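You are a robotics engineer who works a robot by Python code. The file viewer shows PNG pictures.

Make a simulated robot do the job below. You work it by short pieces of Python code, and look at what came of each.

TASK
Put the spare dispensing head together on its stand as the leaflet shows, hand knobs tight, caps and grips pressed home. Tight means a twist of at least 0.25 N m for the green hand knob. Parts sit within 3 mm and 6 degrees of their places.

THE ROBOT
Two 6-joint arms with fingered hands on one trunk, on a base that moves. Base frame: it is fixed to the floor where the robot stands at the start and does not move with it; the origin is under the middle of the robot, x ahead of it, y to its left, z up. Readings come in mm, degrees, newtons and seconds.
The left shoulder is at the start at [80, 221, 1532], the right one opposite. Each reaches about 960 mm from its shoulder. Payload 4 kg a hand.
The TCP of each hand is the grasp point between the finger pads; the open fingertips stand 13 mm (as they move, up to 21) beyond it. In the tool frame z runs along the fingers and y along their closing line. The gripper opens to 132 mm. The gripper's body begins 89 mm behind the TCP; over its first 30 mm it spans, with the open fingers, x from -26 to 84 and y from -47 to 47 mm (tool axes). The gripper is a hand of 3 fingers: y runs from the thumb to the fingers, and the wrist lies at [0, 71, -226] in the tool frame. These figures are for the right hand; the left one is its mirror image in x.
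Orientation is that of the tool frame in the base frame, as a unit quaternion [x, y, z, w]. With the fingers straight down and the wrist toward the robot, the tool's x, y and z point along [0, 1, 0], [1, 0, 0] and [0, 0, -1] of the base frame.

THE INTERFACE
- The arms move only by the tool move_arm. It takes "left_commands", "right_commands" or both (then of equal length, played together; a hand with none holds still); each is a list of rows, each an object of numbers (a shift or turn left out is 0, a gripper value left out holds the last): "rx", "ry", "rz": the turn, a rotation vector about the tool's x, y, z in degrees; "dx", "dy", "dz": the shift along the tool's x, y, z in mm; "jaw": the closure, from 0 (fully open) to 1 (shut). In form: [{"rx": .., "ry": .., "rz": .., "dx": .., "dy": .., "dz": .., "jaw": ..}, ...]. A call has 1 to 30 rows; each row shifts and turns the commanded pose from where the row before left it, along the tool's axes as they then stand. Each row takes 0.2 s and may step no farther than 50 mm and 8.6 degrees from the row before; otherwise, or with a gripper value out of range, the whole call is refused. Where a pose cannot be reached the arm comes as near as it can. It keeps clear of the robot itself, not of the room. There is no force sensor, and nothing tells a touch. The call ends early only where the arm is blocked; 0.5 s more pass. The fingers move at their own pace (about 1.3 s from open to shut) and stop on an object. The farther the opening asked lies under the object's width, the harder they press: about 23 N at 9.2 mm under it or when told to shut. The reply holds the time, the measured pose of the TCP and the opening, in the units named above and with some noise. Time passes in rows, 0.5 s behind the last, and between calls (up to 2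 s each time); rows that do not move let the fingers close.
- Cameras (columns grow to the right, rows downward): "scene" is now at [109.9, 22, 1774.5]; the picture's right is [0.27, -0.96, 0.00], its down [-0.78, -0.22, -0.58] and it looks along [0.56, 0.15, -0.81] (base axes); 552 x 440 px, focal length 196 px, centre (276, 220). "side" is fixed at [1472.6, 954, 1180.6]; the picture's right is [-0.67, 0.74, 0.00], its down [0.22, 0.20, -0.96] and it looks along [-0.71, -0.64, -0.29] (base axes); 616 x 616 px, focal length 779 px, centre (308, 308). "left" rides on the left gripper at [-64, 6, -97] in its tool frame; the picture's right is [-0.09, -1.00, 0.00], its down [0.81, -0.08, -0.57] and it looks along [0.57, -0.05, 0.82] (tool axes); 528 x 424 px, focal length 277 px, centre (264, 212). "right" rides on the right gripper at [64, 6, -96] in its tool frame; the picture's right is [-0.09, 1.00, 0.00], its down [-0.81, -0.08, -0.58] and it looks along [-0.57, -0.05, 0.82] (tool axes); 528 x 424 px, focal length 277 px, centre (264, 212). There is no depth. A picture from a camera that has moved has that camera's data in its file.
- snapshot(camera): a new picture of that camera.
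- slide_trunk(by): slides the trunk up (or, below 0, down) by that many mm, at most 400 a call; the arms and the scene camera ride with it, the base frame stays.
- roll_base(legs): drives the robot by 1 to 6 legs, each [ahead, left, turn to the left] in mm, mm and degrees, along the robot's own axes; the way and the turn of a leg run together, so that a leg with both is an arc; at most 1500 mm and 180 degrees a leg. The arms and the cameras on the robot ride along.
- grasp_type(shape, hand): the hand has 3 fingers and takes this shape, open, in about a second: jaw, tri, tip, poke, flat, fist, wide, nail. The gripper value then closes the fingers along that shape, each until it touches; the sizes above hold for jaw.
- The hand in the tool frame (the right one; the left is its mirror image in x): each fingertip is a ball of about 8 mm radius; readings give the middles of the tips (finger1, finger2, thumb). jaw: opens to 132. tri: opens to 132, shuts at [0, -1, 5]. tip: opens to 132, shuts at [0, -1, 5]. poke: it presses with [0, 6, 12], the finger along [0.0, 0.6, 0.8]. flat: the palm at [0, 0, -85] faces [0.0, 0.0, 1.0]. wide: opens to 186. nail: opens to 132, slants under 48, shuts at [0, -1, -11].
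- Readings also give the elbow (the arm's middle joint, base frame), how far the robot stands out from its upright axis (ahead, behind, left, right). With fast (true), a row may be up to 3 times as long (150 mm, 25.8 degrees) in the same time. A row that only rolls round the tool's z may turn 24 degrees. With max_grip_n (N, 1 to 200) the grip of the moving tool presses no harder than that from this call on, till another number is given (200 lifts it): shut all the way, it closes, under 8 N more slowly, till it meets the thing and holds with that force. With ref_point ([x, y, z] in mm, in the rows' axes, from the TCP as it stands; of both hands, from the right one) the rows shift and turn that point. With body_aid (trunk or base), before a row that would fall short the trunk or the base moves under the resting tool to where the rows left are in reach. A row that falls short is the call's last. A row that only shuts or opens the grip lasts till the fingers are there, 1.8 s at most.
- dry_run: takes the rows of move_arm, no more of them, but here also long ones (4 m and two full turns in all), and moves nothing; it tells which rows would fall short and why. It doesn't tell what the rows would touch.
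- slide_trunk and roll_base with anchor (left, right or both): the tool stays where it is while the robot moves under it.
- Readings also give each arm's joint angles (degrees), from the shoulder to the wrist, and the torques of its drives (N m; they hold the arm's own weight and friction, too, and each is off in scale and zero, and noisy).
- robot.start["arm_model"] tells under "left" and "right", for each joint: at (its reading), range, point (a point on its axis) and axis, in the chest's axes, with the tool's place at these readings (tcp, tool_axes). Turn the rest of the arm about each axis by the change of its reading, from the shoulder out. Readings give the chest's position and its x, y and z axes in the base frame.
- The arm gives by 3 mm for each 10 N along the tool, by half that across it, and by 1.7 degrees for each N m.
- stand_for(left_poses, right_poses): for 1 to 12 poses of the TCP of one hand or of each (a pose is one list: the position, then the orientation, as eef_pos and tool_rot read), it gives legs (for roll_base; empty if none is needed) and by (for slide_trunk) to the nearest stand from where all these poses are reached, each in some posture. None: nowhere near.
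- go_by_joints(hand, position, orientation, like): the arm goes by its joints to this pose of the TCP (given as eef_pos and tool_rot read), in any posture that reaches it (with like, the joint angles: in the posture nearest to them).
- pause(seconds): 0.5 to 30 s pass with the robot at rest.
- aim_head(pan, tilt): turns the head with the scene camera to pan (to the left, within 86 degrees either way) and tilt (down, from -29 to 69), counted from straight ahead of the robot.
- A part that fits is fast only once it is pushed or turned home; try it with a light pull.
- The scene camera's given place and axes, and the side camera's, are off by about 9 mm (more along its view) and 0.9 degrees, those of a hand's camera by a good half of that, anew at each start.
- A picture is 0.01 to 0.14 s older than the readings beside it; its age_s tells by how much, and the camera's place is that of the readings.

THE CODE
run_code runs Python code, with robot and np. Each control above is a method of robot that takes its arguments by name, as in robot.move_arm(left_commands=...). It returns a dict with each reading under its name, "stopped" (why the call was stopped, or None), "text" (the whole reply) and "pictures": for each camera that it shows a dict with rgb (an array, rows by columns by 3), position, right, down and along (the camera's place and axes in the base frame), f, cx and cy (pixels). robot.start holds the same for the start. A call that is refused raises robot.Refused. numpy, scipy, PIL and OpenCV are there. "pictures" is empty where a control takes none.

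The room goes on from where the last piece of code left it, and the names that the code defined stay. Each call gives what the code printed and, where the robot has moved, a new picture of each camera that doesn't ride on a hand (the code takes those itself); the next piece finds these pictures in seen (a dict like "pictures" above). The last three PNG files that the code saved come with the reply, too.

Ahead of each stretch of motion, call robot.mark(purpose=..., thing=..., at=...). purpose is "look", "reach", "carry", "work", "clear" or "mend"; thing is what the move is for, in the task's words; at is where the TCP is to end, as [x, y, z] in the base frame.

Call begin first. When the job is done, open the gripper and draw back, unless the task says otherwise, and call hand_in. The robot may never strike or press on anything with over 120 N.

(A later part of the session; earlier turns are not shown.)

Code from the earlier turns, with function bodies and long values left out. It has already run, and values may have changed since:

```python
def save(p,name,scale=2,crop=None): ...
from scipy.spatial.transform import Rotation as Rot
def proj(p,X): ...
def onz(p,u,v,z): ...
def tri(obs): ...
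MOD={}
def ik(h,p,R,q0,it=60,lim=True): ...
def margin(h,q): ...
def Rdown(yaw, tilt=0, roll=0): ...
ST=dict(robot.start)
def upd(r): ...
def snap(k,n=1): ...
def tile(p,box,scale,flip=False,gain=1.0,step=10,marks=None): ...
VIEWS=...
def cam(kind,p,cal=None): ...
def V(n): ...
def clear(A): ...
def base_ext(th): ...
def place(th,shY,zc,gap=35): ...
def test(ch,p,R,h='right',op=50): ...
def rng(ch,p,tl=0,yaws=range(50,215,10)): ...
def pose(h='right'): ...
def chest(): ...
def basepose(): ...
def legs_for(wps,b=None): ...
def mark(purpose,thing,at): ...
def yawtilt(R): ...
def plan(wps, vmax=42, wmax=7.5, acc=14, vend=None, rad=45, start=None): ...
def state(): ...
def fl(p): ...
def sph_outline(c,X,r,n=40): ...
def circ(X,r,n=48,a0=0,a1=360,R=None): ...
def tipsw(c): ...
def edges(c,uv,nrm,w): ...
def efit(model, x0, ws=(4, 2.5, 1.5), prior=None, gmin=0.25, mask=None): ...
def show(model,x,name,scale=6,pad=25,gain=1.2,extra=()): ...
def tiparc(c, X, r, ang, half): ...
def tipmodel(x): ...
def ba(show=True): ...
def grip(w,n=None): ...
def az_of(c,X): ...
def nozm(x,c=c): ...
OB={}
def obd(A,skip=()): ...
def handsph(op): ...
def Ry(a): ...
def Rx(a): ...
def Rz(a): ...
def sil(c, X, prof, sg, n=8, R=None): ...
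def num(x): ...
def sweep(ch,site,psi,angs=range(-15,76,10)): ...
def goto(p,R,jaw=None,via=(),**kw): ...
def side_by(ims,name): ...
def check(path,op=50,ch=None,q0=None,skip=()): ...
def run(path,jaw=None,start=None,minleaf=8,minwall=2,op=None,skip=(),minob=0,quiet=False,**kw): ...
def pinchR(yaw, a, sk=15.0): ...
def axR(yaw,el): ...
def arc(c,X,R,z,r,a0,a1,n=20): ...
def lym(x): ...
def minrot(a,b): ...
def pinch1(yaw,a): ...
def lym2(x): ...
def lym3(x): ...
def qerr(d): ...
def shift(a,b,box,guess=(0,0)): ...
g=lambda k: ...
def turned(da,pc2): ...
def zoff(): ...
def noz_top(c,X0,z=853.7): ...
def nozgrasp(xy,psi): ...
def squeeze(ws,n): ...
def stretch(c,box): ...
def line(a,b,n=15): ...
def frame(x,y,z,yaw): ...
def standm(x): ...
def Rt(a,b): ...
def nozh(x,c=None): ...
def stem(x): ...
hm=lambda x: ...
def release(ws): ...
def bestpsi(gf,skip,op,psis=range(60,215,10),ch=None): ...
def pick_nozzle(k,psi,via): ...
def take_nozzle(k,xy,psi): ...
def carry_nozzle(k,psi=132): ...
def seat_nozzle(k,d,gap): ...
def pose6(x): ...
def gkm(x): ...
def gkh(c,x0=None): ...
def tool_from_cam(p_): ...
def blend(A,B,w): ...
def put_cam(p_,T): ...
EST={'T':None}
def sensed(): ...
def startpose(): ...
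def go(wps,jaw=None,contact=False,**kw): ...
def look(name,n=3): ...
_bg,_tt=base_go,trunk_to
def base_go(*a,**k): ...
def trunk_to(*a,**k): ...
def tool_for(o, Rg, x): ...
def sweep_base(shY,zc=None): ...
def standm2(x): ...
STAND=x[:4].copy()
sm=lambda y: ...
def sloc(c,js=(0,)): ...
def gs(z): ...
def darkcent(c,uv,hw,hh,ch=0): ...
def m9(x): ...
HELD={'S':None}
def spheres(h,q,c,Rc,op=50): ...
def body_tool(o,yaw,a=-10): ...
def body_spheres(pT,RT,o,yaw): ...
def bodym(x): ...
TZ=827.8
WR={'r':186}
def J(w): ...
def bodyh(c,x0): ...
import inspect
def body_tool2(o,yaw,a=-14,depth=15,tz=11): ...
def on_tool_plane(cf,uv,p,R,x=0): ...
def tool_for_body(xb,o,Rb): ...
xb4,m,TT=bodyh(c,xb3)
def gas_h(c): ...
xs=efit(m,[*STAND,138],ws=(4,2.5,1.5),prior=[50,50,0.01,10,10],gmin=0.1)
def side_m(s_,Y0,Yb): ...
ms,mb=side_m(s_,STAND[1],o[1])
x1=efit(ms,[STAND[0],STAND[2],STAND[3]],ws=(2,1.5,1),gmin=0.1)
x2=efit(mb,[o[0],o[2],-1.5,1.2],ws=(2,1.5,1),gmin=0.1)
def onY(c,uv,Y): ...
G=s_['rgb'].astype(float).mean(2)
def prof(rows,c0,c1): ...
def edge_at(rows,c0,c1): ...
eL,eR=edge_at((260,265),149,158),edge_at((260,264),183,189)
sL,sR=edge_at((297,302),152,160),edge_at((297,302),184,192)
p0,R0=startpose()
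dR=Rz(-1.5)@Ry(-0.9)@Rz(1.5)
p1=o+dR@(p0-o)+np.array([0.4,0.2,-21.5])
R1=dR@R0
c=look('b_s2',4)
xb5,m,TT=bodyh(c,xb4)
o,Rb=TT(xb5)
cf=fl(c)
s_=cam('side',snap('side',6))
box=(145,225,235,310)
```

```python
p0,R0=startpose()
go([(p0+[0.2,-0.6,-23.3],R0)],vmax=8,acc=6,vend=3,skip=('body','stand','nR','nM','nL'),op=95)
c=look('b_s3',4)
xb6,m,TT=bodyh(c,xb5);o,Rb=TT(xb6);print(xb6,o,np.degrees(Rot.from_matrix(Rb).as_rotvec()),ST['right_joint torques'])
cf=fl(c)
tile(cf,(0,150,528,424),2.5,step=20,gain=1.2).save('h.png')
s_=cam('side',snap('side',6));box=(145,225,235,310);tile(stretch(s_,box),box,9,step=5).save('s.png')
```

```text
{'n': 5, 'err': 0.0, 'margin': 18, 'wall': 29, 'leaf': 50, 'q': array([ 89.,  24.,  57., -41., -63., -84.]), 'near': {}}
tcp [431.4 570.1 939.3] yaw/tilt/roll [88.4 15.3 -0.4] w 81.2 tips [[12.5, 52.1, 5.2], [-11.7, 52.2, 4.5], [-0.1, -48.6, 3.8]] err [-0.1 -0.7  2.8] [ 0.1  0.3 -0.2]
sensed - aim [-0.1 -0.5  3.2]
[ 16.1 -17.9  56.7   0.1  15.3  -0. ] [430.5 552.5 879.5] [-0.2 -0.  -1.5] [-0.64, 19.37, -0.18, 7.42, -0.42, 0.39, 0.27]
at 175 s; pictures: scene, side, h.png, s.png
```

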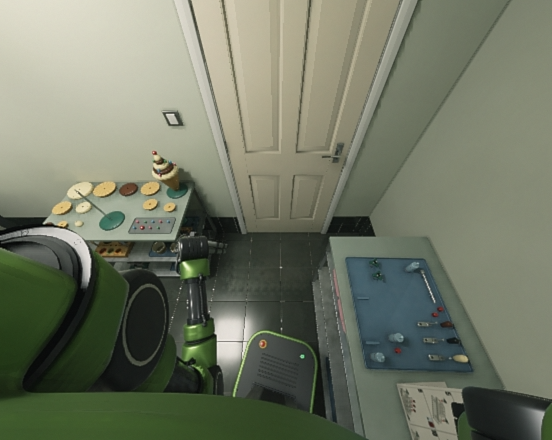

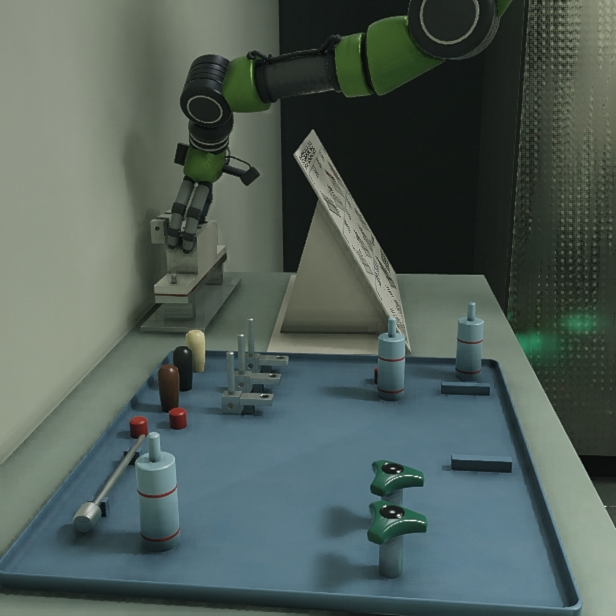

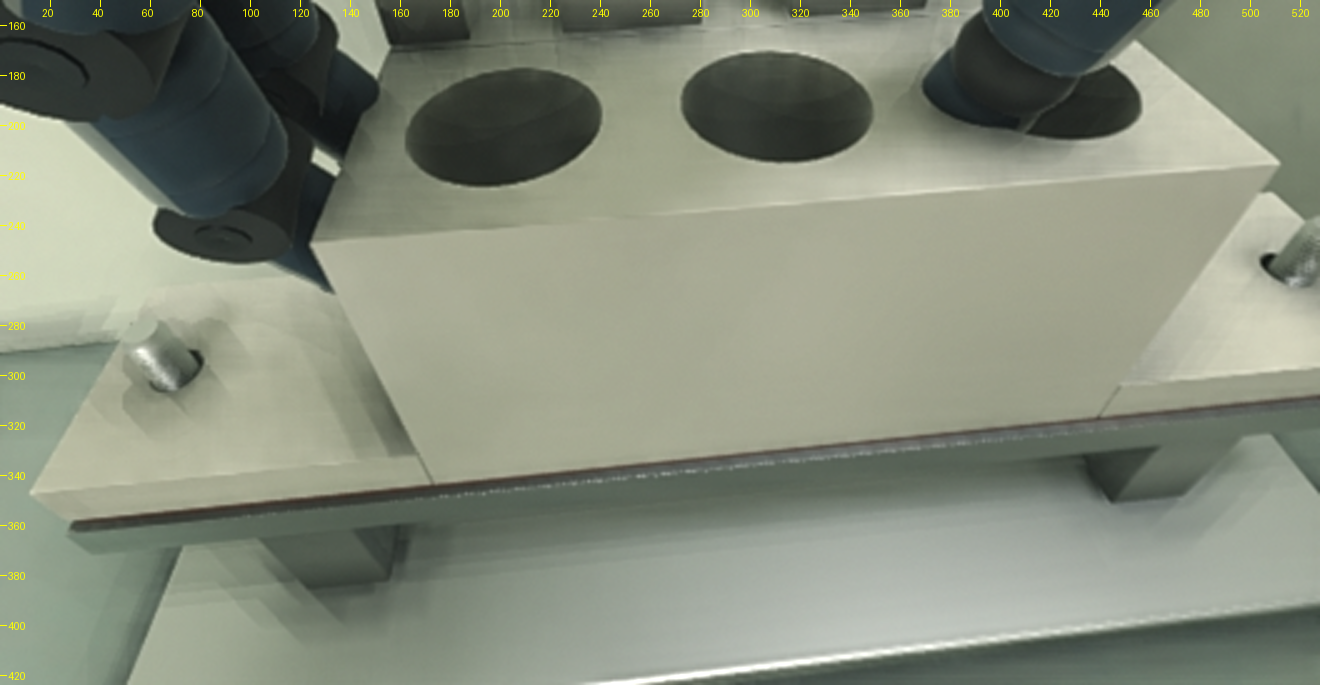

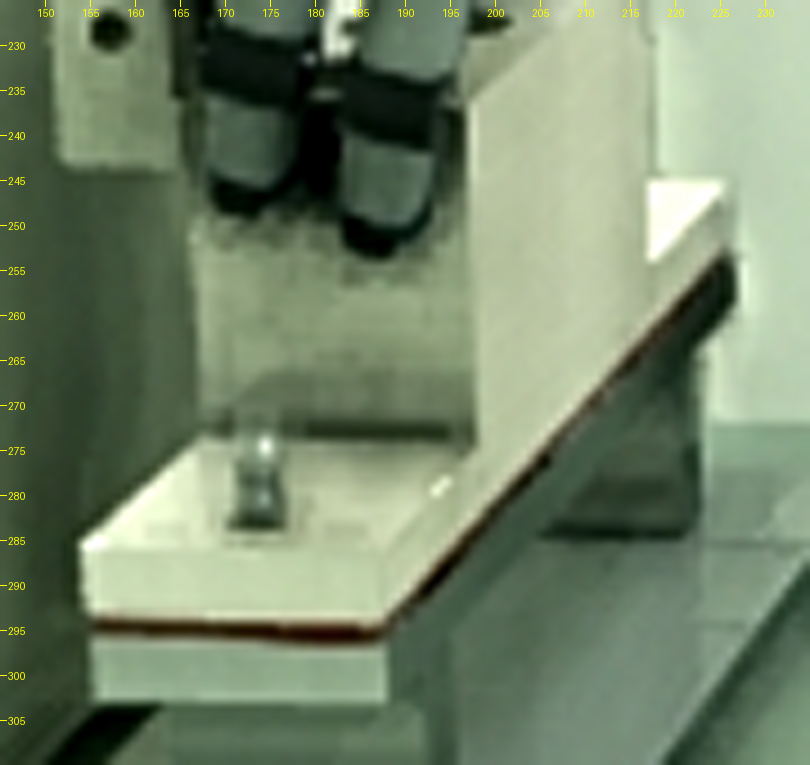

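```python
BODYS=np.array([430.1,552.3,878.5,-1.5]);TB=frame(*BODYS)
s_=cam('side',snap('side',10));sK=s_
box=(360,450,436,586);a=tile(s_,box,7,gain=1.5,step=10)
print(list(VIEWS.keys()))
ims_=[a]
for k in VIEWS:
    try:
        cc=V(k)
    except Exception as e:continue
    P=np.array([[131.6,1185,870.],[133.6,1249,870.]]);uv=proj(cc,P);d=(P-cc['position'])@cc['along']
    if cc['rgb'].shape[1]==528 and (d>0).all() and ((uv>10)&(uv<[518,414])).all(1).any():print(k,uv.round(),d.round())
a.save('s.png')
print(OB)
```

```text
['Al', 'Ar', 'Bl', 'Br', 'Cl', 'Cr', 'Dl', 'Dr', 'S', 'Er', 'n1h', 'n1g', 'n1c', 'n1l', 'tip0', 'nuh', 'nug', 'nuc', 'nul', 'lay1', 'lay2', 'lay3', 'lay4', 'lay5', 'lay6', 'lay7', 'lay8', 'lay9', 'n1r', 'n1s', 'n1t', 'hR1', 'hR2', 'hR3', 'n3h', 'n3s', 'hM', 'hM2', 'n2h', 'n2s', 'hL', 'hL2', 'hL3', 'gk1', 'gk2', 'gk3', 'gk4', 'gk5', 'gk6', 'gk7', 'gk8', 'gk9', 'bd1', 'bd2', 'bd3', 'bd4', 'bd5', 'bd6', 'bd7', 'b_hold2', 'b_re1', 'b_re2', 'b_g3', 'b_l3', 'b_s1', 'b_s2', 'b_s3']
Al [[335. 258.]
 [342. 265.]] [755. 803.]
Bl [[227. 277.]
 [238. 281.]] [ 992. 1040.]
Br [[417. 267.]
 [422. 270.]] [ 980. 1024.]
Dl [[355. 102.]
 [412. 109.]] [297. 302.]
lay1 [[470.  87.]
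 [531. 181.]] [137.  99.]
lay2 [[478.  76.]
 [548. 170.]] [132.  93.]
lay3 [[645. 120.]
 [469. 230.]] [ 80. 132.]
lay4 [[655. 136.]
 [472. 239.]] [ 80. 132.]
lay5 [[660. 129.]
 [471. 238.]] [ 77. 129.]
lay6 [[659. 130.]
 [471. 238.]] [ 77. 129.]
lay7 [[639.  99.]
 [478. 238.]] [ 80. 125.]
n1r [[604. 118.]
 [481. 254.]] [ 94. 129.]
n1s [[650. 131.]
 [503. 275.]] [ 84. 119.]
n1t [[605. 114.]
 [483. 250.]] [ 95. 130.]
gk1 [[151. 328.]
 [187. 383.]] [169. 202.]
gk2 [[123. 390.]
 [172. 444.]] [136. 168.]
gk3 [[141. 354.]
 [181. 409.]] [154. 186.]
gk4 [[544. 189.]
 [515. 240.]] [263. 299.]
gk5 [[435. 344.]
 [425. 363.]] [466. 502.]
{'p1': [('c', np.float64(312.9450315357243), np.float64(1222.2909131478839), 15, 827.5, 898.5), ('c', np.float64(312.9450315357243), np.float64(1222.2909131478839), 4, 827.5, 920)], 'p2': [('c', np.float64(125.26687579058236), np.float64(922.2844847156139), 15, 827.5, 898.5), ('c', np.float64(125.26687579058236), np.float64(922.2844847156139), 4, 827.5, 920)], 'p3': [('c', np.float64(31.14784222986249), np.float64(858.6193167594284), 15, 827.5, 898.5), ('c', np.float64(31.14784222986249), np.float64(858.6193167594284), 4, 827.5, 920)], 'c1': [('c', np.float64(384.7510016540077), np.float64(1035.2308920162013), 9, 827.5, 843.5)], 'c2': [('c', np.float64(349.2512950492085), np.float64(1012.4092567557884), 9, 827.5, 843.5)], 'c3': [('c', np.float64(134.95264055453308), np.float64(879.5587844526341), 9, 827.5, 843.5)], 'gBr': [('c', np.float64(367.80442710624914), np.float64(971.7108727140081), 10.5, 827.5, 879)], 'gBk': [('c', np.float64(365.8262597633214), np.float64(912.145292119441), 10.5, 827.5, 879)], 'gCr': [('c', np.float64(364.01959699526554), np.float64(852.8454225136422), 10.5, 827.5, 879)], 'k1': [('c', np.float64(133.518246768642), np.float64(1248.7748368495452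), 27, 860, 877), ('c', np.float64(133.518246768642), np.float64(1248.7748368495452), 9, 827.5, 877)], 'k2': [('c', np.float64(131.43470687864752), np.float64(1184.3091669523171), 27, 860, 877), ('c', np.float64(131.43470687864752), np.float64(1184.3091669523171), 9, 827.5, 877)], 'l1': [('c', np.float64(298.471693225664), np.float64(973.9251364396692), 4, 827.5, 896), ('b', np.float64(280.471693225664), np.float64(973.9251364396692), 28, 6.5, -2, 827.5, 850)], 'l2': [('c', np.float64(296.48274033887947), np.float64(914.2847629201641), 4, 827.5, 896), ('b', np.float64(278.48274033887947), np.float64(914.2847629201641), 28, 6.5, -2, 827.5, 850)], 'l3': [('c', np.float64(294.38899637570347), np.float64(854.4065065996282), 4, 827.5, 896), ('b', np.float64(276.38899637570347), np.float64(854.4065065996282), 28, 6.5, -2, 827.5, 850)], 'body': [('b', 187.5, 1057, 24.5, 68, -2.2, 827.5, 896), ('b', 187.5, 1057, 24.5, 137, -2.2, 827.5, 838.5), ('b', 223.5, 1055.6, 11, 68, -2.2, 885, 918)], 'pin': [('b', 375, 1140, 3, 80, -1.6, 825.7, 841.5), ('c', 377, 1210, 11, 825.7, 847), ('b', 373.8, 1093, 9, 4, -1.6, 825.7, 841), ('b', 376.3, 1186, 9, 4, -1.6, 825.7, 841)], 'rails': [('b', 42, 905, 28, 4, -2, 825.7, 836), ('b', 46, 1088, 28, 4, -2, 825.7, 836)], 'stand': [('b', 429.7, 551.9, 24.2, 139, -1.6, 820, 878), ('c', 432.6, 674.5, 4, 870, 906.4), ('c', 425.6, 430.3, 4, 870, 906.4)], 'rim': [('b', 210, 1287, 208, 2, -1.9, 820, 835), ('b', 198, 818, 208, 2, -1.9, 820, 835), ('b', 404, 1050, 2, 235, -1.9, 820, 835), ('b', -1, 1060, 2, 235, -1.9, 820, 835)], 'nR': [('c', np.float64(427.80407559065964), np.float64(508.0522265101851), 15, 870, 888.5)], 'nM': [('c', np.float64(429.0710975831727), np.float64(552.4341446218496), 15, 870, 888.5)], 'nL': [('c', np.float64(430.3381195756857), np.float64(596.816062733514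), 15, 870, 888.5)]}
at 175 s; pictures: s.png
```

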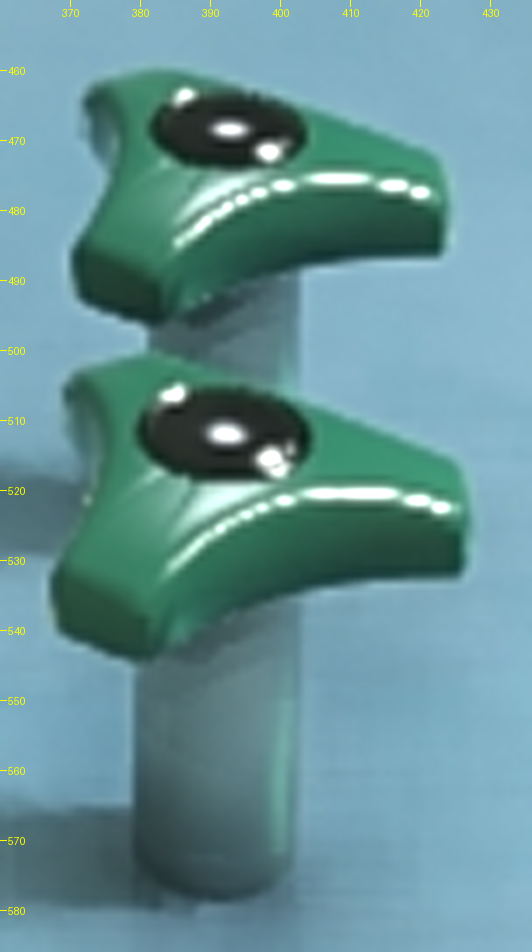

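```python
ims_=[]
for k in ['gk1','gk3','n1r','lay7']:
    cc=fl(V(k));uv=proj(cc,np.array([[131.6,1185,860.]]))[0];print(k,uv,cc['position'].round())
    u,v=uv.round().astype(int);b=(max(0,u-65),max(0,v-85),min(528,u+65),min(424,v+70))
    ims_.append(tile(cc,b,3.5,gain=1.3,step=20))
side_by(ims_,'h.png')
```

```text
gk1 [371.7 109.8] [  32. 1057.  980.]
gk3 [381.1  86.6] [  33. 1058.  963.]
n1r [-47.4 314.4] [ 254. 1180.  960.]
lay7 [-77.7 339. ] [ 252. 1168.  935.]
at 175 s; pictures: none, as the robot has not moved
```

```python
ims_=[]
for k,P in [('gk1',(131.6,1185,860.)),('gk2',(131.6,1185,860.)),('lay7',(133.6,1249,860.))]:
    cc=fl(V(k));uv=proj(cc,np.array([P]))[0];print(k,uv,cc['position'].round())
    u,v=uv.round().astype(int);b=(max(0,u-70),max(0,v-85),min(528,u+70),min(424,v+75))
    ims_.append(tile(cc,b,3.5,gain=1.3,step=20))
side_by(ims_,'k.png')
```

```text
gk1 [371.7 109.8] [  32. 1057.  980.]
gk2 [396.6  54.1] [  32. 1060.  943.]
lay7 [ 63.7 203. ] [ 252. 1168.  935.]
at 175 s; pictures: k.png
```

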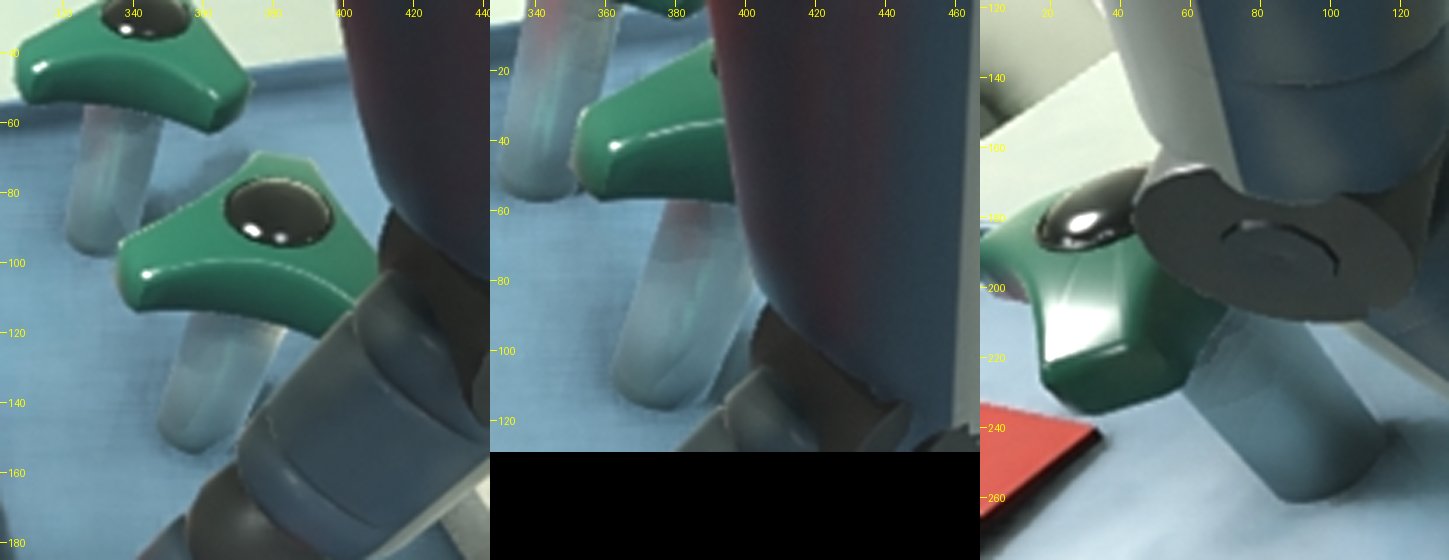

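```python
def kside(R_,hw,rn,k,z,th,n=16,t0=0.04,t1=0.96):
    a=Rz(th+120*k)@[R_,hw,0];b=Rz(th+120*k+120)@[R_,-hw,0];m_=Rz(th+120*k+60)@[rn,0,0];cp=2*m_-(a+b)/2
    t=np.linspace(t0,t1,n)[:,None];return (1-t)**2*a+2*t*(1-t)*cp+t*t*b+[0,0,z]
def kend(R_,hw,k,z,th,n=6):return line((R_,-hw+0.8,z),(R_,hw-0.8,z),n)@Rz(th+120*k).T
for nm,uv,z in [('bl',(368.6,540.3),862),('br',(381.1,544.3),862),('r',(426,532),862),('mid',(402.9,534.6),862),('tl',(367.4,532.1),869),('tr',(381.4,537.1),869),('far',(369.5,504.5),869),('far2',(381,500.5),869),('rfar',(425.5,516),869),('sb',(390.7,578.6),827.8),('cap',(392,512),877)]:
    P=onz(sK,np.array(uv),z);d=P[:2]-[133.5,1248.8];print(nm,P.round(1),np.hypot(*d).round(1),np.degrees(np.arctan2(d[1],d[0])).round())
```

```text
Traceback (most recent call last):
  File "code113", line 7, in <module>
    P=onz(sK,np.array(uv),z);d=P[:2]-[133.5,1248.8];print(nm,P.round(1),np.hypot(*d).round(1),np.degrees(np.arctan2(d[1],d[0])).round())
TypeError: onz() missing 1 required positional argument: 'z'
at 175 s; pictures: none, as the robot has not moved
```

```python
for nm,uv,z in [('bl',(368.6,540.3),862),('br',(381.1,544.3),862),('r',(426,532),862),('mid',(402.9,534.6),862),('tl',(367.4,532.1),869),('tr',(381.4,537.1),869),('far',(369.5,504.5),869),('far2',(381,500.5),869),('rfar',(425.5,516),869),('sb',(390.7,578.6),827.8),('cap',(392,512),877)]:
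    P=onz(sK,*uv,z);d=P[:2]-[133.5,1248.8];print(nm,P.round(1),np.hypot(*d).round(1),np.degrees(np.arctan2(d[1],d[0])).round())
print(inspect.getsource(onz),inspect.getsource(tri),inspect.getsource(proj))
```

```text
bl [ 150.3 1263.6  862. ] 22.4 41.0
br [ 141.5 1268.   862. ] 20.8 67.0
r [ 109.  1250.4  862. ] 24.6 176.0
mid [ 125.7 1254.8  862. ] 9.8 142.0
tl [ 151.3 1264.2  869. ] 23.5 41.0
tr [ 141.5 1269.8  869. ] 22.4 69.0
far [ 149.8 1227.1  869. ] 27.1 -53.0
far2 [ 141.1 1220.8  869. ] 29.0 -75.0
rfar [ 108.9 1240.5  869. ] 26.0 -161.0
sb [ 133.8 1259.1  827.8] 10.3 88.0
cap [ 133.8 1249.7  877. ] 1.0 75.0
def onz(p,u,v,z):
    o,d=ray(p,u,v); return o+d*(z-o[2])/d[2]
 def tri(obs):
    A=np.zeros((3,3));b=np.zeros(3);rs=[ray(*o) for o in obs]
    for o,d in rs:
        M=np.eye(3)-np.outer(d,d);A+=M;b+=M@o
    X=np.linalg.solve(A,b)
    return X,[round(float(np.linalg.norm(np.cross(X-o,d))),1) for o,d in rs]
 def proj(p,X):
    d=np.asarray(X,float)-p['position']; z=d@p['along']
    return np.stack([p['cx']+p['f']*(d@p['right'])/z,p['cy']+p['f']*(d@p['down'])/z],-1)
at 175 s; pictures: none, as the robot has not moved
```

```python
cg=V('gk1')
def knob_feats(c,T,Rk,dims,th,top=True):
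    R_,hw,rn,z0,z1,sr,cr,cz=dims;o=T((0,0,0));d=Rk.T@(c['position']-o);az=np.degrees(np.arctan2(d[1],d[0]));M=[]
    ang=lambda a:abs((a-az+180)%360-180)
    for k in range(3):
        if ang(th+120*k)<70:M.append((c,T(kend(R_,hw,k,z0,th))))
        elif ang(th+120*k)>110 and top:M.append((c,T(kend(R_,hw,k,z1,th))))
        if ang(th+120*k+60)<65:M.append((c,T(kside(R_,hw,rn,k,z0,th))))
    M+=[(c,sil(c,o,((3,sr),(18,sr)),sg,R=Rk)) for sg in(-1,1)]+[(c,arc(c,o,Rk,0.5,sr-0.5,-60,60,10)),(c,T(circ((0,0,cz),cr,24)))]
    return M
def km(x):
    dims=x[6:];M=[]
    for i,(cs) in enumerate([(sK,),(sK,cg)]):
        T=frame(x[3*i],x[3*i+1],TZ,0)
        for c_ in cs:
            F=knob_feats(c_,T,np.eye(3),dims,x[3*i+2])
            if i==1 and c_ is sK:F=F[:-4]+F[-1:]
            M+=F
    return M
xk=efit(km,[133.5,1249.5,58,131.4,1185,58,24.5,5.5,12.5,36.3,43,9,9,48],ws=(3,2,1.2),gmin=0.15);print(xk,efit.info)
show(km,xk,'k.png',scale=7,pad=10)
```

```text
Traceback (most recent call last):
  File "code115", line 21, in <module>
    xk=efit(km,[133.5,1249.5,58,131.4,1185,58,24.5,5.5,12.5,36.3,43,9,9,48],ws=(3,2,1.2),gmin=0.15);print(xk,efit.info)
  File "code24", line 29, in efit
    s=least_squares(f,x,loss='cauchy',f_scale=0.4);x=s.x
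  File "code24", line 26, in f
    r=[((proj(c,Pl)-e)*nr).sum(1)*wt for (c,Pl),(e,nr,wt) in zip(model(y),T)]
         ~~~~~~~~~~^~
ValueError: operands could not be broadcast together with shapes (6,2) (24,2)
at 175 s; pictures: none, as the robot has not moved
```

```python
def knob_feats(c,T,Rk,dims,th,az,top=True,th0=None):
    R_,hw,rn,z0,z1,sr,cr,cz=dims;o=T((0,0,0));M=[];th0=th if th0 is None else th0
    ang=lambda a:abs((a-az+180)%360-180)
    for k in range(3):
        if ang(th0+120*k)<70:M.append((c,T(kend(R_,hw,k,z0,th))))
        elif ang(th0+120*k)>110 and top:M.append((c,T(kend(R_,hw,k,z1,th))))
        if ang(th0+120*k+60)<65:M.append((c,T(kside(R_,hw,rn,k,z0,th))))
    M+=[(c,sil(c,o,((3,sr),(15,sr)),sg,R=Rk)) for sg in(-1,1)]+[(c,arc(c,o,Rk,0.5,sr-0.5,-60,60,10)),(c,T(circ((0,0,cz),cr,24)))]
    return M
def azc(c,P):d=c['position']-np.array(P);return np.degrees(np.arctan2(d[1],d[0]))
def km(x):
    dims=x[6:];M=[]
    for i,(cs) in enumerate([(sK,),(sK,cg)]):
        T=frame(x[3*i],x[3*i+1],TZ,0)
        for c_ in cs:
            F=knob_feats(c_,T,np.eye(3),dims,x[3*i+2],azc(c_,(132,1249-64*i,0)),th0=58)
            if i==1 and c_ is sK:F=F[:-4]+F[-1:]
            M+=F
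    return M
xk=efit(km,[133.5,1249.5,58,131.4,1185,58,24.5,5.5,12.5,36.3,43,9,9,48],ws=(3,2,1.2),gmin=0.15);print(xk,efit.info)
show(km,xk,'k.png',scale=7,pad=10)
```

```text
[ 133.6 1250.    58.3  131.8 1184.9   58.4   24.5    5.1   11.9   37.2   44.2    8.9    8.9   49. ] n 211/214 med 0.22
at 175 s; pictures: k.png
```

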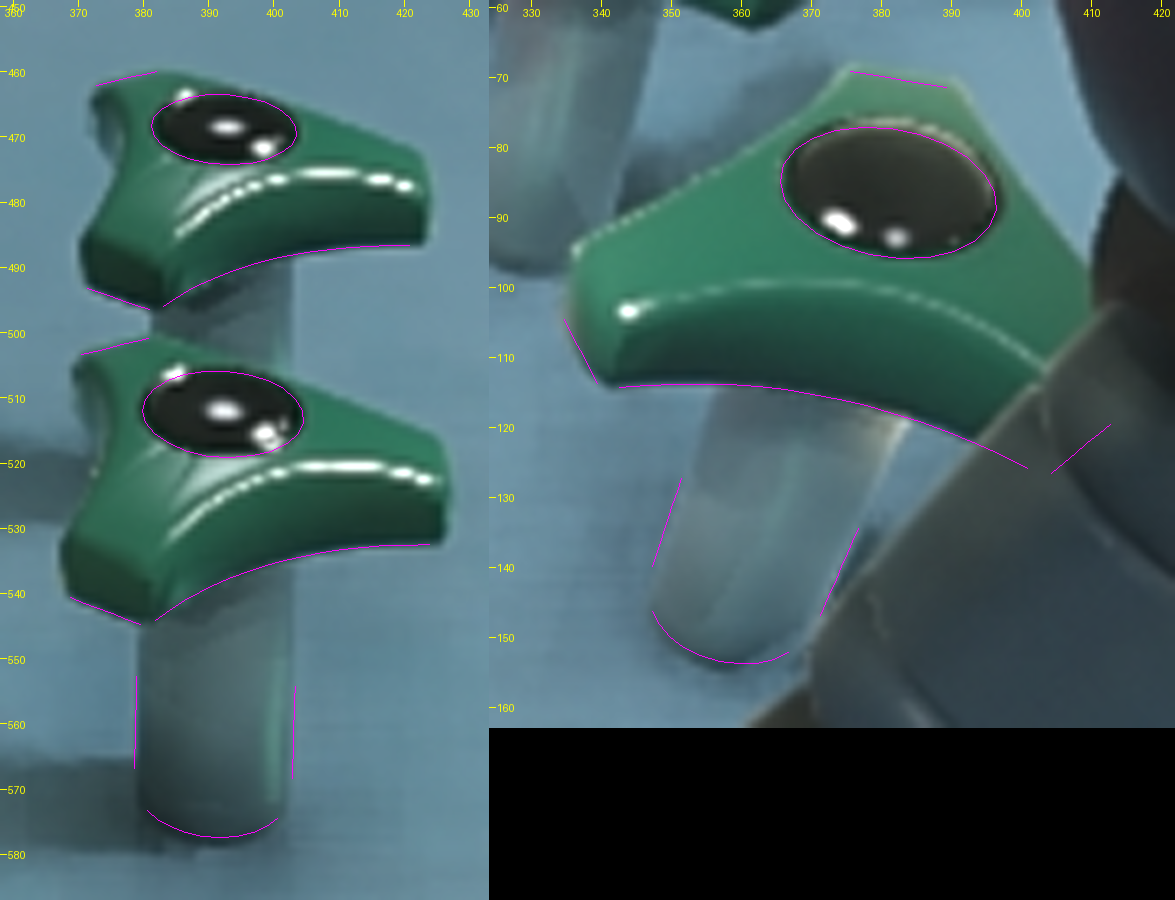

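```python
HELD['S']=None
for k in('nR','nM','nL'):OB.pop(k,None)
def bx(x,y,hx,hy,z0,z1):P=TB((x,y,0));return ('b',P[0],P[1],hx,hy,BODYS[3],BODYS[2]+z0,BODYS[2]+z1)
OB['body']=[bx(0,0,24,68,0,68),bx(0,0,24,138,0,10),bx(35,0,11,68,56,90)]
STUD={'L':TB((0,122,10)),'R':TB((0,-122,10))};print(STUD)
print(MOD['right'] if len(str(MOD['right']))<1500 else MOD['right'].keys())
def feas(ch,p,R,op,skip=(),verbose=False):
    t=test(ch,p,R,op=op)
    if t is None:return 'x'
    q,mg,(w,lf)=t
    if mg<2:return 'j'
    if w<2:return 'w'
    if lf<8:return 'l'
    return '.'
psis=np.arange(40,241,10);print('          ',' '.join('%3d'%p for p in psis))
for nm in'LR':
  for shY in(450,550,650,720,780,850):
    for zc in(1530,1560,1585):
        ch=place(75,shY,zc,42)
        print(nm,shY,zc,' '.join('%3s'%feas(ch,STUD[nm]+[0,0,46],Rdown(ps),30) for ps in psis))
```

```text
{'L': array([433.3, 674.3, 888.5]), 'R': array([426.9, 430.3, 888.5])}
{'at': array([   0. ,   -0.7,   75.2,    0. , -114.5,    0. ]), 'rng': array([[-107.,  107.],
       [ -66.,  124.],
       [   2.,  147.],
       [-164.,  164.],
       [-115.,  115.],
       [-172.,  172.]]), 'pt': array([[  77.6, -221.4,  103.8],
       [  77.8, -221.4,    0.2],
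       [ 111.8, -221.3, -375.2],
       [ 207.2, -221.2, -440.9],
       [ 431.4, -221.2, -502.7],
       [ 386.5, -221.2, -556.4]]), 'ax': array([[ 0. ,  0. , -1. ],
       [ 0. , -1. , -0. ],
       [ 0. , -1. , -0. ],
       [ 1. ,  0. , -0.3],
       [ 0. , -1. , -0. ],
       [-0.6,  0. , -0.8]]), 'tcp': array([ 361.1, -221.1, -728.4]), 'R': array([[-0.,  1.,  0.],
       [ 1., -0.,  0.],
       [ 0.,  0., -1.]])}
            40  50  60  70  80  90 100 110 120 130 140 150 160 170 180 190 200 210 220 230 240
L 450 1530   x   x   x   x   x   x   x   x   .   .   .   .   .   .   .   .   x   .   .   .   w
L 450 1560   x   x   x   x   x   x   x   x   x   .   .   .   .   .   .   .   x   .   .   .   w
L 450 1585   x   x   x   x   x   x   x   x   x   x   x   .   .   .   .   .   x   .   .   .   w
L 550 1530   x   x   x   x   .   .   .   .   .   .   .   .   .   .   .   x   .   .   .   .   w
L 550 1560   x   x   x   x   x   x   .   .   .   .   .   .   .   .   .   x   .   .   .   .   w
L 550 1585   x   x   x   x   x   x   x   .   .   .   .   .   .   .   .   x   .   .   .   .   w
L 650 1530   x   x   w   .   .   .   .   .   .   .   .   .   .   .   x   .   .   .   .   .   w
L 650 1560   x   x   x   x   .   .   .   .   .   .   .   .   .   .   x   .   .   .   .   .   w
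L 650 1585   x   x   x   x   x   .   .   .   .   .   .   .   .   .   x   .   .   .   .   .   w
L 720 1530   x   w   w   .   .   .   .   .   .   .   .   .   .   x   x   .   .   .   .   .   w
L 720 1560   x   x   x   .   .   .   .   .   .   .   .   .   .   j   x   .   .   .   .   .   w
L 720 1585   x   x   x   x   x   .   .   .   .   .   .   .   .   j   x   .   .   .   .   .   w
L 780 1530   x   w   w   .   .   .   .   .   .   .   .   .   .   x   .   .   .   .   .   .   w
L 780 1560   x   x   x   .   .   .   .   .   .   .   .   .   .   x   .   .   .   .   .   .   w
L 780 1585   x   x   x   x   x   .   .   .   .   .   .   .   .   x   .   .   .   .   .   .   w
L 850 1530   x   x   w   .   .   .   .   .   .   .   .   .   x   .   .   .   .   .   .   .   w
L 850 1560   x   x   x   x   .   .   .   .   .   .   .   .   x   .   .   .   .   .   .   .   w
L 850 1585   x   x   x   x   x   .   .   .   .   .   .   .   x   .   .   .   .   .   .   .   x
R 450 1530   x   w   w   .   .   .   .   .   .   .   .   .   .   .   x   .   .   .   .   .   .
R 450 1560   x   x   x   .   .   .   .   .   .   .   .   .   .   .   x   .   .   .   .   .   .
R 450 1585   x   x   x   x   .   .   .   .   .   .   .   .   .   .   x   .   .   .   .   .   .
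R 550 1530   x   w   w   .   .   .   .   .   .   .   .   .   .   x   .   .   .   .   .   .   .
R 550 1560   x   x   x   .   .   .   .   .   .   .   .   .   .   x   .   .   .   .   .   .   .
R 550 1585   x   x   x   x   .   .   .   .   .   .   .   .   .   x   .   .   .   .   .   .   .
R 650 1530   x   x   x   .   .   .   .   .   .   .   .   .   x   .   .   .   .   .   .   .   .
R 650 1560   x   x   x   x   .   .   .   .   .   .   .   .   x   .   .   .   .   .   .   .   .
R 650 1585   x   x   x   x   x   x   .   .   .   .   .   .   x   .   .   .   .   .   .   x   x
R 720 1530   x   x   x   x   .   .   .   .   .   .   .   x   .   .   j   j   x   x   x   x   x
R 720 1560   x   x   x   x   x   x   .   .   .   .   .   x   .   .   j   j   x   x   x   x   x
R 720 1585   x   x   x   x   x   x   x   x   .   .   .   x   .   .   j   j   x   x   x   x   x
R 780 1530   x   x   x   x   x   x   .   .   .   .   j   x   x   x   x   x   x   x   x   x   x
R 780 1560   x   x   x   x   x   x   x   x   x   .   j   x   x   x   x   x   x   x   x   x   x
R 780 1585   x   x   x   x   x   x   x   x   x   x   x   x   x   x   x   x   x   x   x   x   x
R 850 1530   x   x   x   x   x   x   x   x   x   x   x   x   x   x   x   x   x   x   x   x   x
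R 850 1560   x   x   x   x   x   x   x   x   x   x   x   x   x   x   x   x   x   x   x   x   x
R 850 1585   x   x   x   x   x   x   x   x   x   x   x   x   x   x   x   x   x   x   x   x   x
at 175 s; pictures: none, as the robot has not moved
```

```python
def yrange(ch,p,op=30,lean=0,psi0=130):
    t=test(ch,p,Rdown(psi0)@Rx(lean),op=op)
    if t is None:return None
    c_,Rc=ch;pc=Rc.T@(np.array(p,float)-c_);out=[]
    for sg in(-1,1):
        q=t[0].copy();ps=psi0;why=''
        while True:
            R=Rdown(ps+2*sg)@Rx(lean);q2,e=ik('right',pc,Rc.T@R,q,it=30)
            w,lf=clear(spheres('right',q2,c_,Rc,op))
            why='x' if e>0.5 else 'j' if margin('right',q2)<2 else 'w' if w<2 else 'l' if lf<10 else ''
            if why or abs(ps-psi0)>120:break
            q=q2;ps+=2*sg
        out.append((ps,why))
    return out
for nm,ys in(('L',(450,500,550,600,650)),('R',(220,280,340,400,450))):
  for shY in ys:
    print(nm,shY,[ (zc,yrange(place(75,shY,zc,42),STUD[nm]+[0,0,46])) for zc in(1470,1490,1510,1530)])
```

```text
L 450 [(1470, [(86, 'x'), (192, 'j')]), (1490, [(94, 'x'), (194, 'x')]), (1510, [(104, 'x'), (194, 'x')]), (1530, [(114, 'x'), (194, 'j')])]
L 500 [(1470, [(70, 'w'), (188, 'j')]), (1490, [(74, 'x'), (188, 'j')]), (1510, [(84, 'x'), (188, 'j')]), (1530, [(96, 'x'), (190, 'x')])]
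L 550 [(1470, [(68, 'w'), (184, 'j')]), (1490, [(70, 'w'), (184, 'j')]), (1510, [(70, 'w'), (184, 'j')]), (1530, [(78, 'x'), (184, 'j')])]
L 600 [(1470, [(68, 'w'), (178, 'j')]), (1490, [(68, 'w'), (178, 'j')]), (1510, [(68, 'w'), (180, 'x')]), (1530, [(70, 'w'), (180, 'x')])]
L 650 [(1470, [(66, 'w'), (174, 'j')]), (1490, [(66, 'w'), (174, 'j')]), (1510, [(68, 'w'), (174, 'j')]), (1530, [(68, 'w'), (174, 'j')])]
R 220 [(1470, [(76, 'x'), (192, 'j')]), (1490, [(86, 'x'), (192, 'j')]), (1510, [(96, 'x'), (192, 'j')]), (1530, [(106, 'x'), (192, 'j')])]
R 280 [(1470, [(66, 'w'), (186, 'j')]), (1490, [(68, 'w'), (186, 'j')]), (1510, [(74, 'x'), (186, 'j')]), (1530, [(84, 'x'), (186, 'j')])]
R 340 [(1470, [(66, 'w'), (180, 'j')]), (1490, [(66, 'w'), (180, 'j')]), (1510, [(66, 'w'), (180, 'j')]), (1530, [(68, 'w'), (182, 'x')])]
R 400 [(1470, [(64, 'w'), (174, 'j')]), (1490, [(64, 'w'), (174, 'j')]), (1510, [(64, 'w'), (174, 'j')]), (1530, [(66, 'w'), (176, 'x')])]
R 450 [(1470, [(62, 'w'), (170, 'x')]), (1490, [(64, 'w'), (170, 'x')]), (1510, [(64, 'w'), (170, 'j')]), (1530, [(64, 'w'), (170, 'j')])]
at 175 s; pictures: none, as the robot has not moved
```

```python
def kgrasp(base,psi,typ='A',lean=0,h=41):
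    # TCP pose for a knob whose stem foot is at base
    R=Rdown(psi)@Rx(lean-0);off={'A':2.0,'B':-5.5}[typ]
    return np.array(base,float)+[0,0,h]+R@np.array([0,off,-4.5]),R
def handclear(p,R,op,keys=('body',)):
    H=handsph(op);A=np.c_[p+H[:,:3]@R.T,H[:,3]];d=obd(A);return min(d[k] for k in keys),clear(A)[0]
ps_=np.arange(60,200,10);print('            ',' '.join('%4d'%p for p in ps_))
for nm in'LR':
    for typ,op in(('A',28),('B',39)):
        for lean in(-6,0,6):
            print(nm,typ,'%3d'%lean,'body ',' '.join('%4.0f'%handclear(*kgrasp(STUD[nm],p,typ,lean),op)[0] for p in ps_))
            print(nm,typ,'%3d'%lean,'wall ',' '.join('%4.0f'%handclear(*kgrasp(STUD[nm],p,typ,lean),op)[1] for p in ps_))
print(kgrasp(STUD['L'],90,'A',6)[1])
```

```text
60   70   80   90  100  110  120  130  140  150  160  170  180  190
L A  -6 body     6    4    2    2    2   -3   -1    4   10   18   25   31   31   26
L A  -6 wall    23   27   28   24   21   19   18   18   20   19   15   13   12   13
L A   0 body    10    8    7    7    5    2    3    8   13   20   27   33   33   26
L A   0 wall    13   20   26   24   24   24   25   27   27   22   19   17   17   17
L A   6 body    15   12   11   11   10    8    8   12   17   23   29   30   30   26
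L A   6 wall     3   14   24   25   26   28   31   35   30   26   24   22   21   22
L B  -6 body    -4   -6   -6   -6   -6  -12  -12   -6    3   13   24   31   31   26
L B  -6 wall    27   29   29   24   20   17   14   13   13    7    3    0   -1    1
L B   0 body     2   -2   -3   -4   -3   -9   -7   -2    5   14   24   33   32   26
L B   0 wall    17   23   27   24   22   21   21   22   17   11    7    4    4    5
L B   6 body     3    0   -1   -2   -1   -2   -0    4   10   17   26   31   31   26
L B   6 wall     7   16   25   25   25   26   27   27   20   15   11    9    8    9
R A  -6 body     5    4    2    5    7    7    7    9   13   17   22   28   31   31
R A  -6 wall    26   30   31   27   24   22   21   21   23   22   18   16   15   16
R A   0 body    -0   -2   -4    2    2    2    3    5    9   15   22   28   33   32
R A   0 wall    16   23   29   27   27   27   28   30   30   25   22   20   20   20
R A   6 body    -3   -5   -7   -2   -3   -3   -1    2    6   13   22   28   30   30
R A   6 wall     6   16   27   28   29   31   34   38   33   29   26   25   24   25
R B  -6 body     6    6    3    6    8    8    9   11   14   17   22   28   31   31
R B  -6 wall    30   32   32   27   23   19   17   16   16   10    6    3    2    4
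R B   0 body     1    0   -2    3    3    4    5    7   10   15   22   28   33   31
R B   0 wall    20   26   30   27   25   24   24   25   20   14   10    7    7    8
R B   6 body    -2   -3   -6   -0   -1   -1    0    3    7   14   21   28   31   31
R B   6 wall    10   19   28   28   28   29   30   30   23   18   14   12   11   12
[[-1.   0.  -0. ]
 [ 0.   1.  -0.1]
 [ 0.  -0.1 -1. ]]
at 175 s; pictures: none, as the robot has not moved
```

```python
p0,R0=sensed();EST['T']=(p0,R0)
mark('clear','white body',p0+[-8,0,62])
grip(104,25)
EST['T']=None;p0,R0=startpose();print(p0)
go([(p0+[-2,0,28],R0),(p0+[-8,10,62],R0)],vmax=22,acc=9,skip=('body','stand'),op=106,rad=15)
upd(robot.grasp_type(shape='jaw',hand='right'));WR['r']=132;print(state())
c=look('b_done',4);vBody=c
xb7,m,TT=bodyh(c,np.r_[(c['tool'][1].T@(BODYS[:3]-c['tool'][0])),0,15.3,0]);o,Rb=TT(xb7);print(xb7,o,np.degrees(Rot.from_matrix(Rb).as_rotvec()),efit.info)
save(fl(c),'h.png',2)
```

```text
grip: tcp [430.9 572.1 936.2] yaw/tilt/roll [88.6 15.7 -0.6] w 103.7 tips [[12.6, 60.0, 5.2], [-11.9, 60.0, 4.9], [-0.2, -62.3, 4.4]] None
[431.1 571.3 936.5]
{'n': 5, 'err': 0.0, 'margin': 19, 'wall': 55, 'leaf': 55, 'q': array([ 87.,  20.,  73., -38., -74., -91.]), 'near': {}}
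tcp [422.7 580.4 999.5] yaw/tilt/roll [88.7 15.8 -0.6] w 103.6 tips [[12.6, 60.0, 5.2], [-11.9, 60.0, 4.9], [-0.2, -62.3, 4.4]] err [-0.4 -0.9  1. ] [-0.  -0.1  0.1]
sensed - aim [-0.3 -1.2  0.7]
tcp [422.8 580.3 999.6] yaw/tilt/roll [88.6 15.7 -0.6] w 129.6 tips [[11.7, 72.8, 4.6], [-12.7, 73.0, 4.5], [-0.2, -73.6, 4.1]]
[ 24.4 -27.1 116.   -0.2  16.1   0.1] [430.3 552.7 880.7] [-0.1  0.4 -1.5] n 222/226 med 0.10
at 178 s; pictures: scene, side, h.png
```

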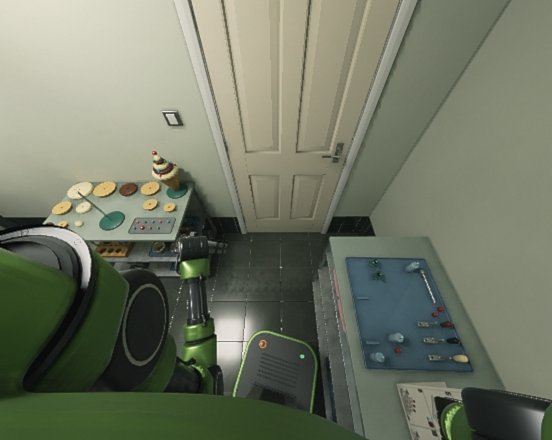

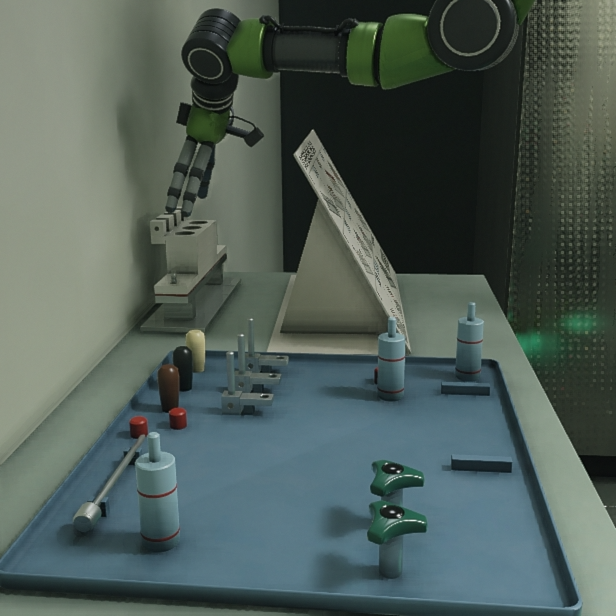

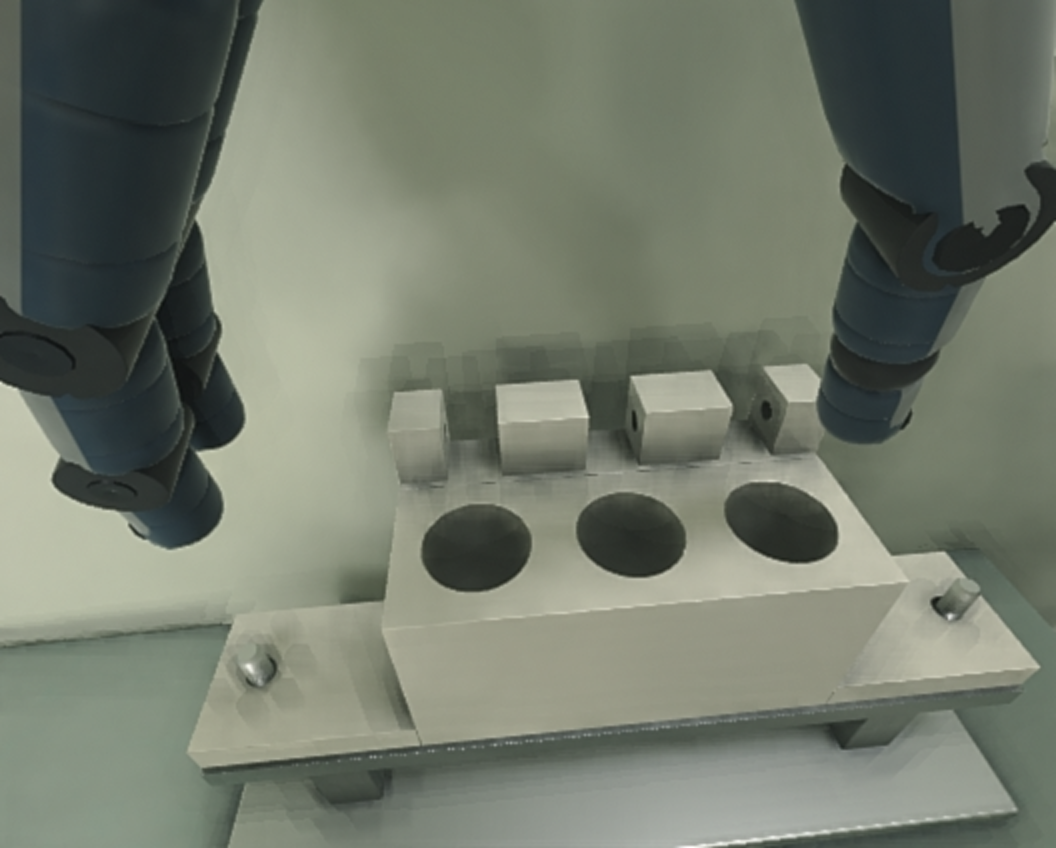

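```python
BODYS=np.array([430.2,552.4,878.5,-1.5]);TB=frame(*BODYS);STUD={'L':TB((0,122,10)),'R':TB((0,-122,10))}
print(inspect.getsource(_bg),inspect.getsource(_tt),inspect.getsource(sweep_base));print(chest(),basepose())
K1=np.array([133.6,1250,TZ]);K2=np.array([131.8,1184.9,TZ]);KD=xk[6:]
def kgrasp(base,psi,lean=0,h=41,off=3.3):
    R=Rdown(psi)@Rx(lean);return np.array(base,float)+[0,0,h]+R@np.array([0,off,-4.5]),R
pK,RK=kgrasp(K1,178.3,0)
c0,Rc0=chest()
for zc in(1571,1530,1500,1480,1460):
    print(zc,[test((np.r_[c0[:2],zc],Rc0),pK+[0,0,dz],RK) for dz in(0,50)])
for lean in (0,2):
  for shY in(480,500,520,540):print(lean,shY,[(zc,yrange(place(75,shY,zc,42),kgrasp(STUD['L'],130,0,44)[0],30,lean)) for zc in(1440,1460,1480)])
```

```text
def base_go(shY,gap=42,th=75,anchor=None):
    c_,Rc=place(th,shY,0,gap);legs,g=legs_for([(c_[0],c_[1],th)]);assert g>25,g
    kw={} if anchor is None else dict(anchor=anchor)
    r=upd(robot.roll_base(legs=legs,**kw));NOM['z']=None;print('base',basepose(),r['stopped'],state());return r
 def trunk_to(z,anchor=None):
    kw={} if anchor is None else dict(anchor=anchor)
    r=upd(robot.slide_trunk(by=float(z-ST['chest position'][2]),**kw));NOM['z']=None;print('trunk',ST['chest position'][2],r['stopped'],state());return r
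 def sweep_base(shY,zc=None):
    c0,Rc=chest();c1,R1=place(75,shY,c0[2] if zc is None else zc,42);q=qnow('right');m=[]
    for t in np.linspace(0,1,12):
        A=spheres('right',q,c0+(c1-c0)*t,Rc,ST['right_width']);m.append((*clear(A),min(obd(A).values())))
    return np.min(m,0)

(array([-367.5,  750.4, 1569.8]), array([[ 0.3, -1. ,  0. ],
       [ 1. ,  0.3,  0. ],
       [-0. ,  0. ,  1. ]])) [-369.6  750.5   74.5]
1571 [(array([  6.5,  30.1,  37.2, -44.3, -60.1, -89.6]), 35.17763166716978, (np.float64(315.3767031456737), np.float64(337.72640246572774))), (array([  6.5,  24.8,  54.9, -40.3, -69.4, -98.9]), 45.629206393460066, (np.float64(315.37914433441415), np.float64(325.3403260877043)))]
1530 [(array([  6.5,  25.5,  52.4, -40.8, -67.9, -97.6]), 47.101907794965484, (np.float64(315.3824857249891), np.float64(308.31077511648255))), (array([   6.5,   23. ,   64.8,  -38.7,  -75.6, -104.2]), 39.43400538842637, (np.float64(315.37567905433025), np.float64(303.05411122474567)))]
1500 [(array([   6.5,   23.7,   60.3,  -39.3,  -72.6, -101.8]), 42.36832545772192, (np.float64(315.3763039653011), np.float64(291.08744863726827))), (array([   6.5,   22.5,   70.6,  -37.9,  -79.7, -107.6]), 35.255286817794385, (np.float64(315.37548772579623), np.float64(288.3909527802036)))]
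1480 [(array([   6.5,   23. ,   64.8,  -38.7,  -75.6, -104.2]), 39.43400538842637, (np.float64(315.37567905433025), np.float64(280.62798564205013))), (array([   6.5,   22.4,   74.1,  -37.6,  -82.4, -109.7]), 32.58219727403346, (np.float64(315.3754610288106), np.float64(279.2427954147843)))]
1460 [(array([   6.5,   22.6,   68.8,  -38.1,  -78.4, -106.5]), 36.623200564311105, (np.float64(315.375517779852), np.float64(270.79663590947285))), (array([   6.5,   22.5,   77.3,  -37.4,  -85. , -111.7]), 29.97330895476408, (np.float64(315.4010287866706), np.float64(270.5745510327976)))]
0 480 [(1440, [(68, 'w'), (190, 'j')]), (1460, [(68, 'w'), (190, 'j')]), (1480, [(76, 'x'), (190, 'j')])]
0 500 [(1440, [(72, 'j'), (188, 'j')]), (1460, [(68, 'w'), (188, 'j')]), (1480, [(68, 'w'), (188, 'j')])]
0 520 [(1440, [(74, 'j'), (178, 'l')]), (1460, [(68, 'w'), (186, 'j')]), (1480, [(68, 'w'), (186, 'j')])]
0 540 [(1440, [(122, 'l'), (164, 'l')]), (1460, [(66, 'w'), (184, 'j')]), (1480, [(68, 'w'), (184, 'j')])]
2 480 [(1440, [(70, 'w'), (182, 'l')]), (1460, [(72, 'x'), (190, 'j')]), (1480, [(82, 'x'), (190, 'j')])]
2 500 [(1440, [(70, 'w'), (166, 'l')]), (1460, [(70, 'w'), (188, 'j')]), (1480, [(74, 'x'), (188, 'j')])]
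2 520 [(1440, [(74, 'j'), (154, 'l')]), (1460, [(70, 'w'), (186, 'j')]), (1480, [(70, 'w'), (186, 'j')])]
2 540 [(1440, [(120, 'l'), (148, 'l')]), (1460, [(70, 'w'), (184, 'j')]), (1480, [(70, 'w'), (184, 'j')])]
at 178 s; pictures: none, as the robot has not moved
```

```python
p0,R0=startpose();dzT=chest()[0][2]-1472
pH=pK+[0,0,48+dzT]
mark('reach','green hand knob',pK)
wps=[((415,790,1010),Rdown(108)@Ry(-8)),((330,1050,1016),Rdown(145)),(pH,RK)]
path=plan([(np.array(p,float),R) for p,R in wps],start=(p0,R0),rad=120);print(check(path[:6],130),check(path,46))
go(wps,jaw=J(46),rad=120,op=60)
trunk_to(1472)
c=look('k1h',4)
def knobm(c,base,th0,dims=None):
    az=azc(c,base)
    def m(x):return knob_feats(c,frame(x[0],x[1],x[2],0),np.eye(3),KD,x[3],az,th0=th0)
    return m
m=knobm(c,K1,58.3);x=efit(m,[*K1,58.3],ws=(4,2.5,1.5),prior=[50,50,0.3,50],gmin=0.15);print(x,efit.info)
show(m,x,'h.png',scale=5,pad=50)
```

```text
{'n': 6, 'err': 0.0, 'margin': 21, 'wall': 62, 'leaf': 57, 'q': array([ 67.,  18.,  80., -39., -84., -96.]), 'near': {}} {'n': 21, 'err': 0.0, 'margin': 21, 'wall': 62, 'leaf': 55, 'q': array([   6.,   22.,   75.,  -38.,  -83., -110.]), 'near': {}}
{'n': 21, 'err': 0.0, 'margin': 21, 'wall': 62, 'leaf': 55, 'q': array([   6.,   22.,   75.,  -38.,  -83., -110.]), 'near': {}}
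tcp [ 132.9 1252.9 1020.6] yaw/tilt/roll [178.2   0.2   0.3] w 46.1 tips [[11.8, 30.0, 4.6], [-12.3, 29.9, 5.7], [-0.5, -32.6, 3.2]] err [2.6 2.8 1.5] [ 0.3 -0.2 -0.1]
sensed - aim [2.6 2.5 1.3]
trunk 1473.0 None tcp [ 132.2 1251.6  923.1] yaw/tilt/roll [178.2   0.2   0.3] w 46.1 tips [[11.8, 30.0, 4.6], [-12.3, 29.9, 5.7], [-0.5, -32.6, 3.2]]
[ 133.6 1248.2  827.7   57.9] n 72/78 med 0.36
at 185 s; pictures: scene, side, h.png
```

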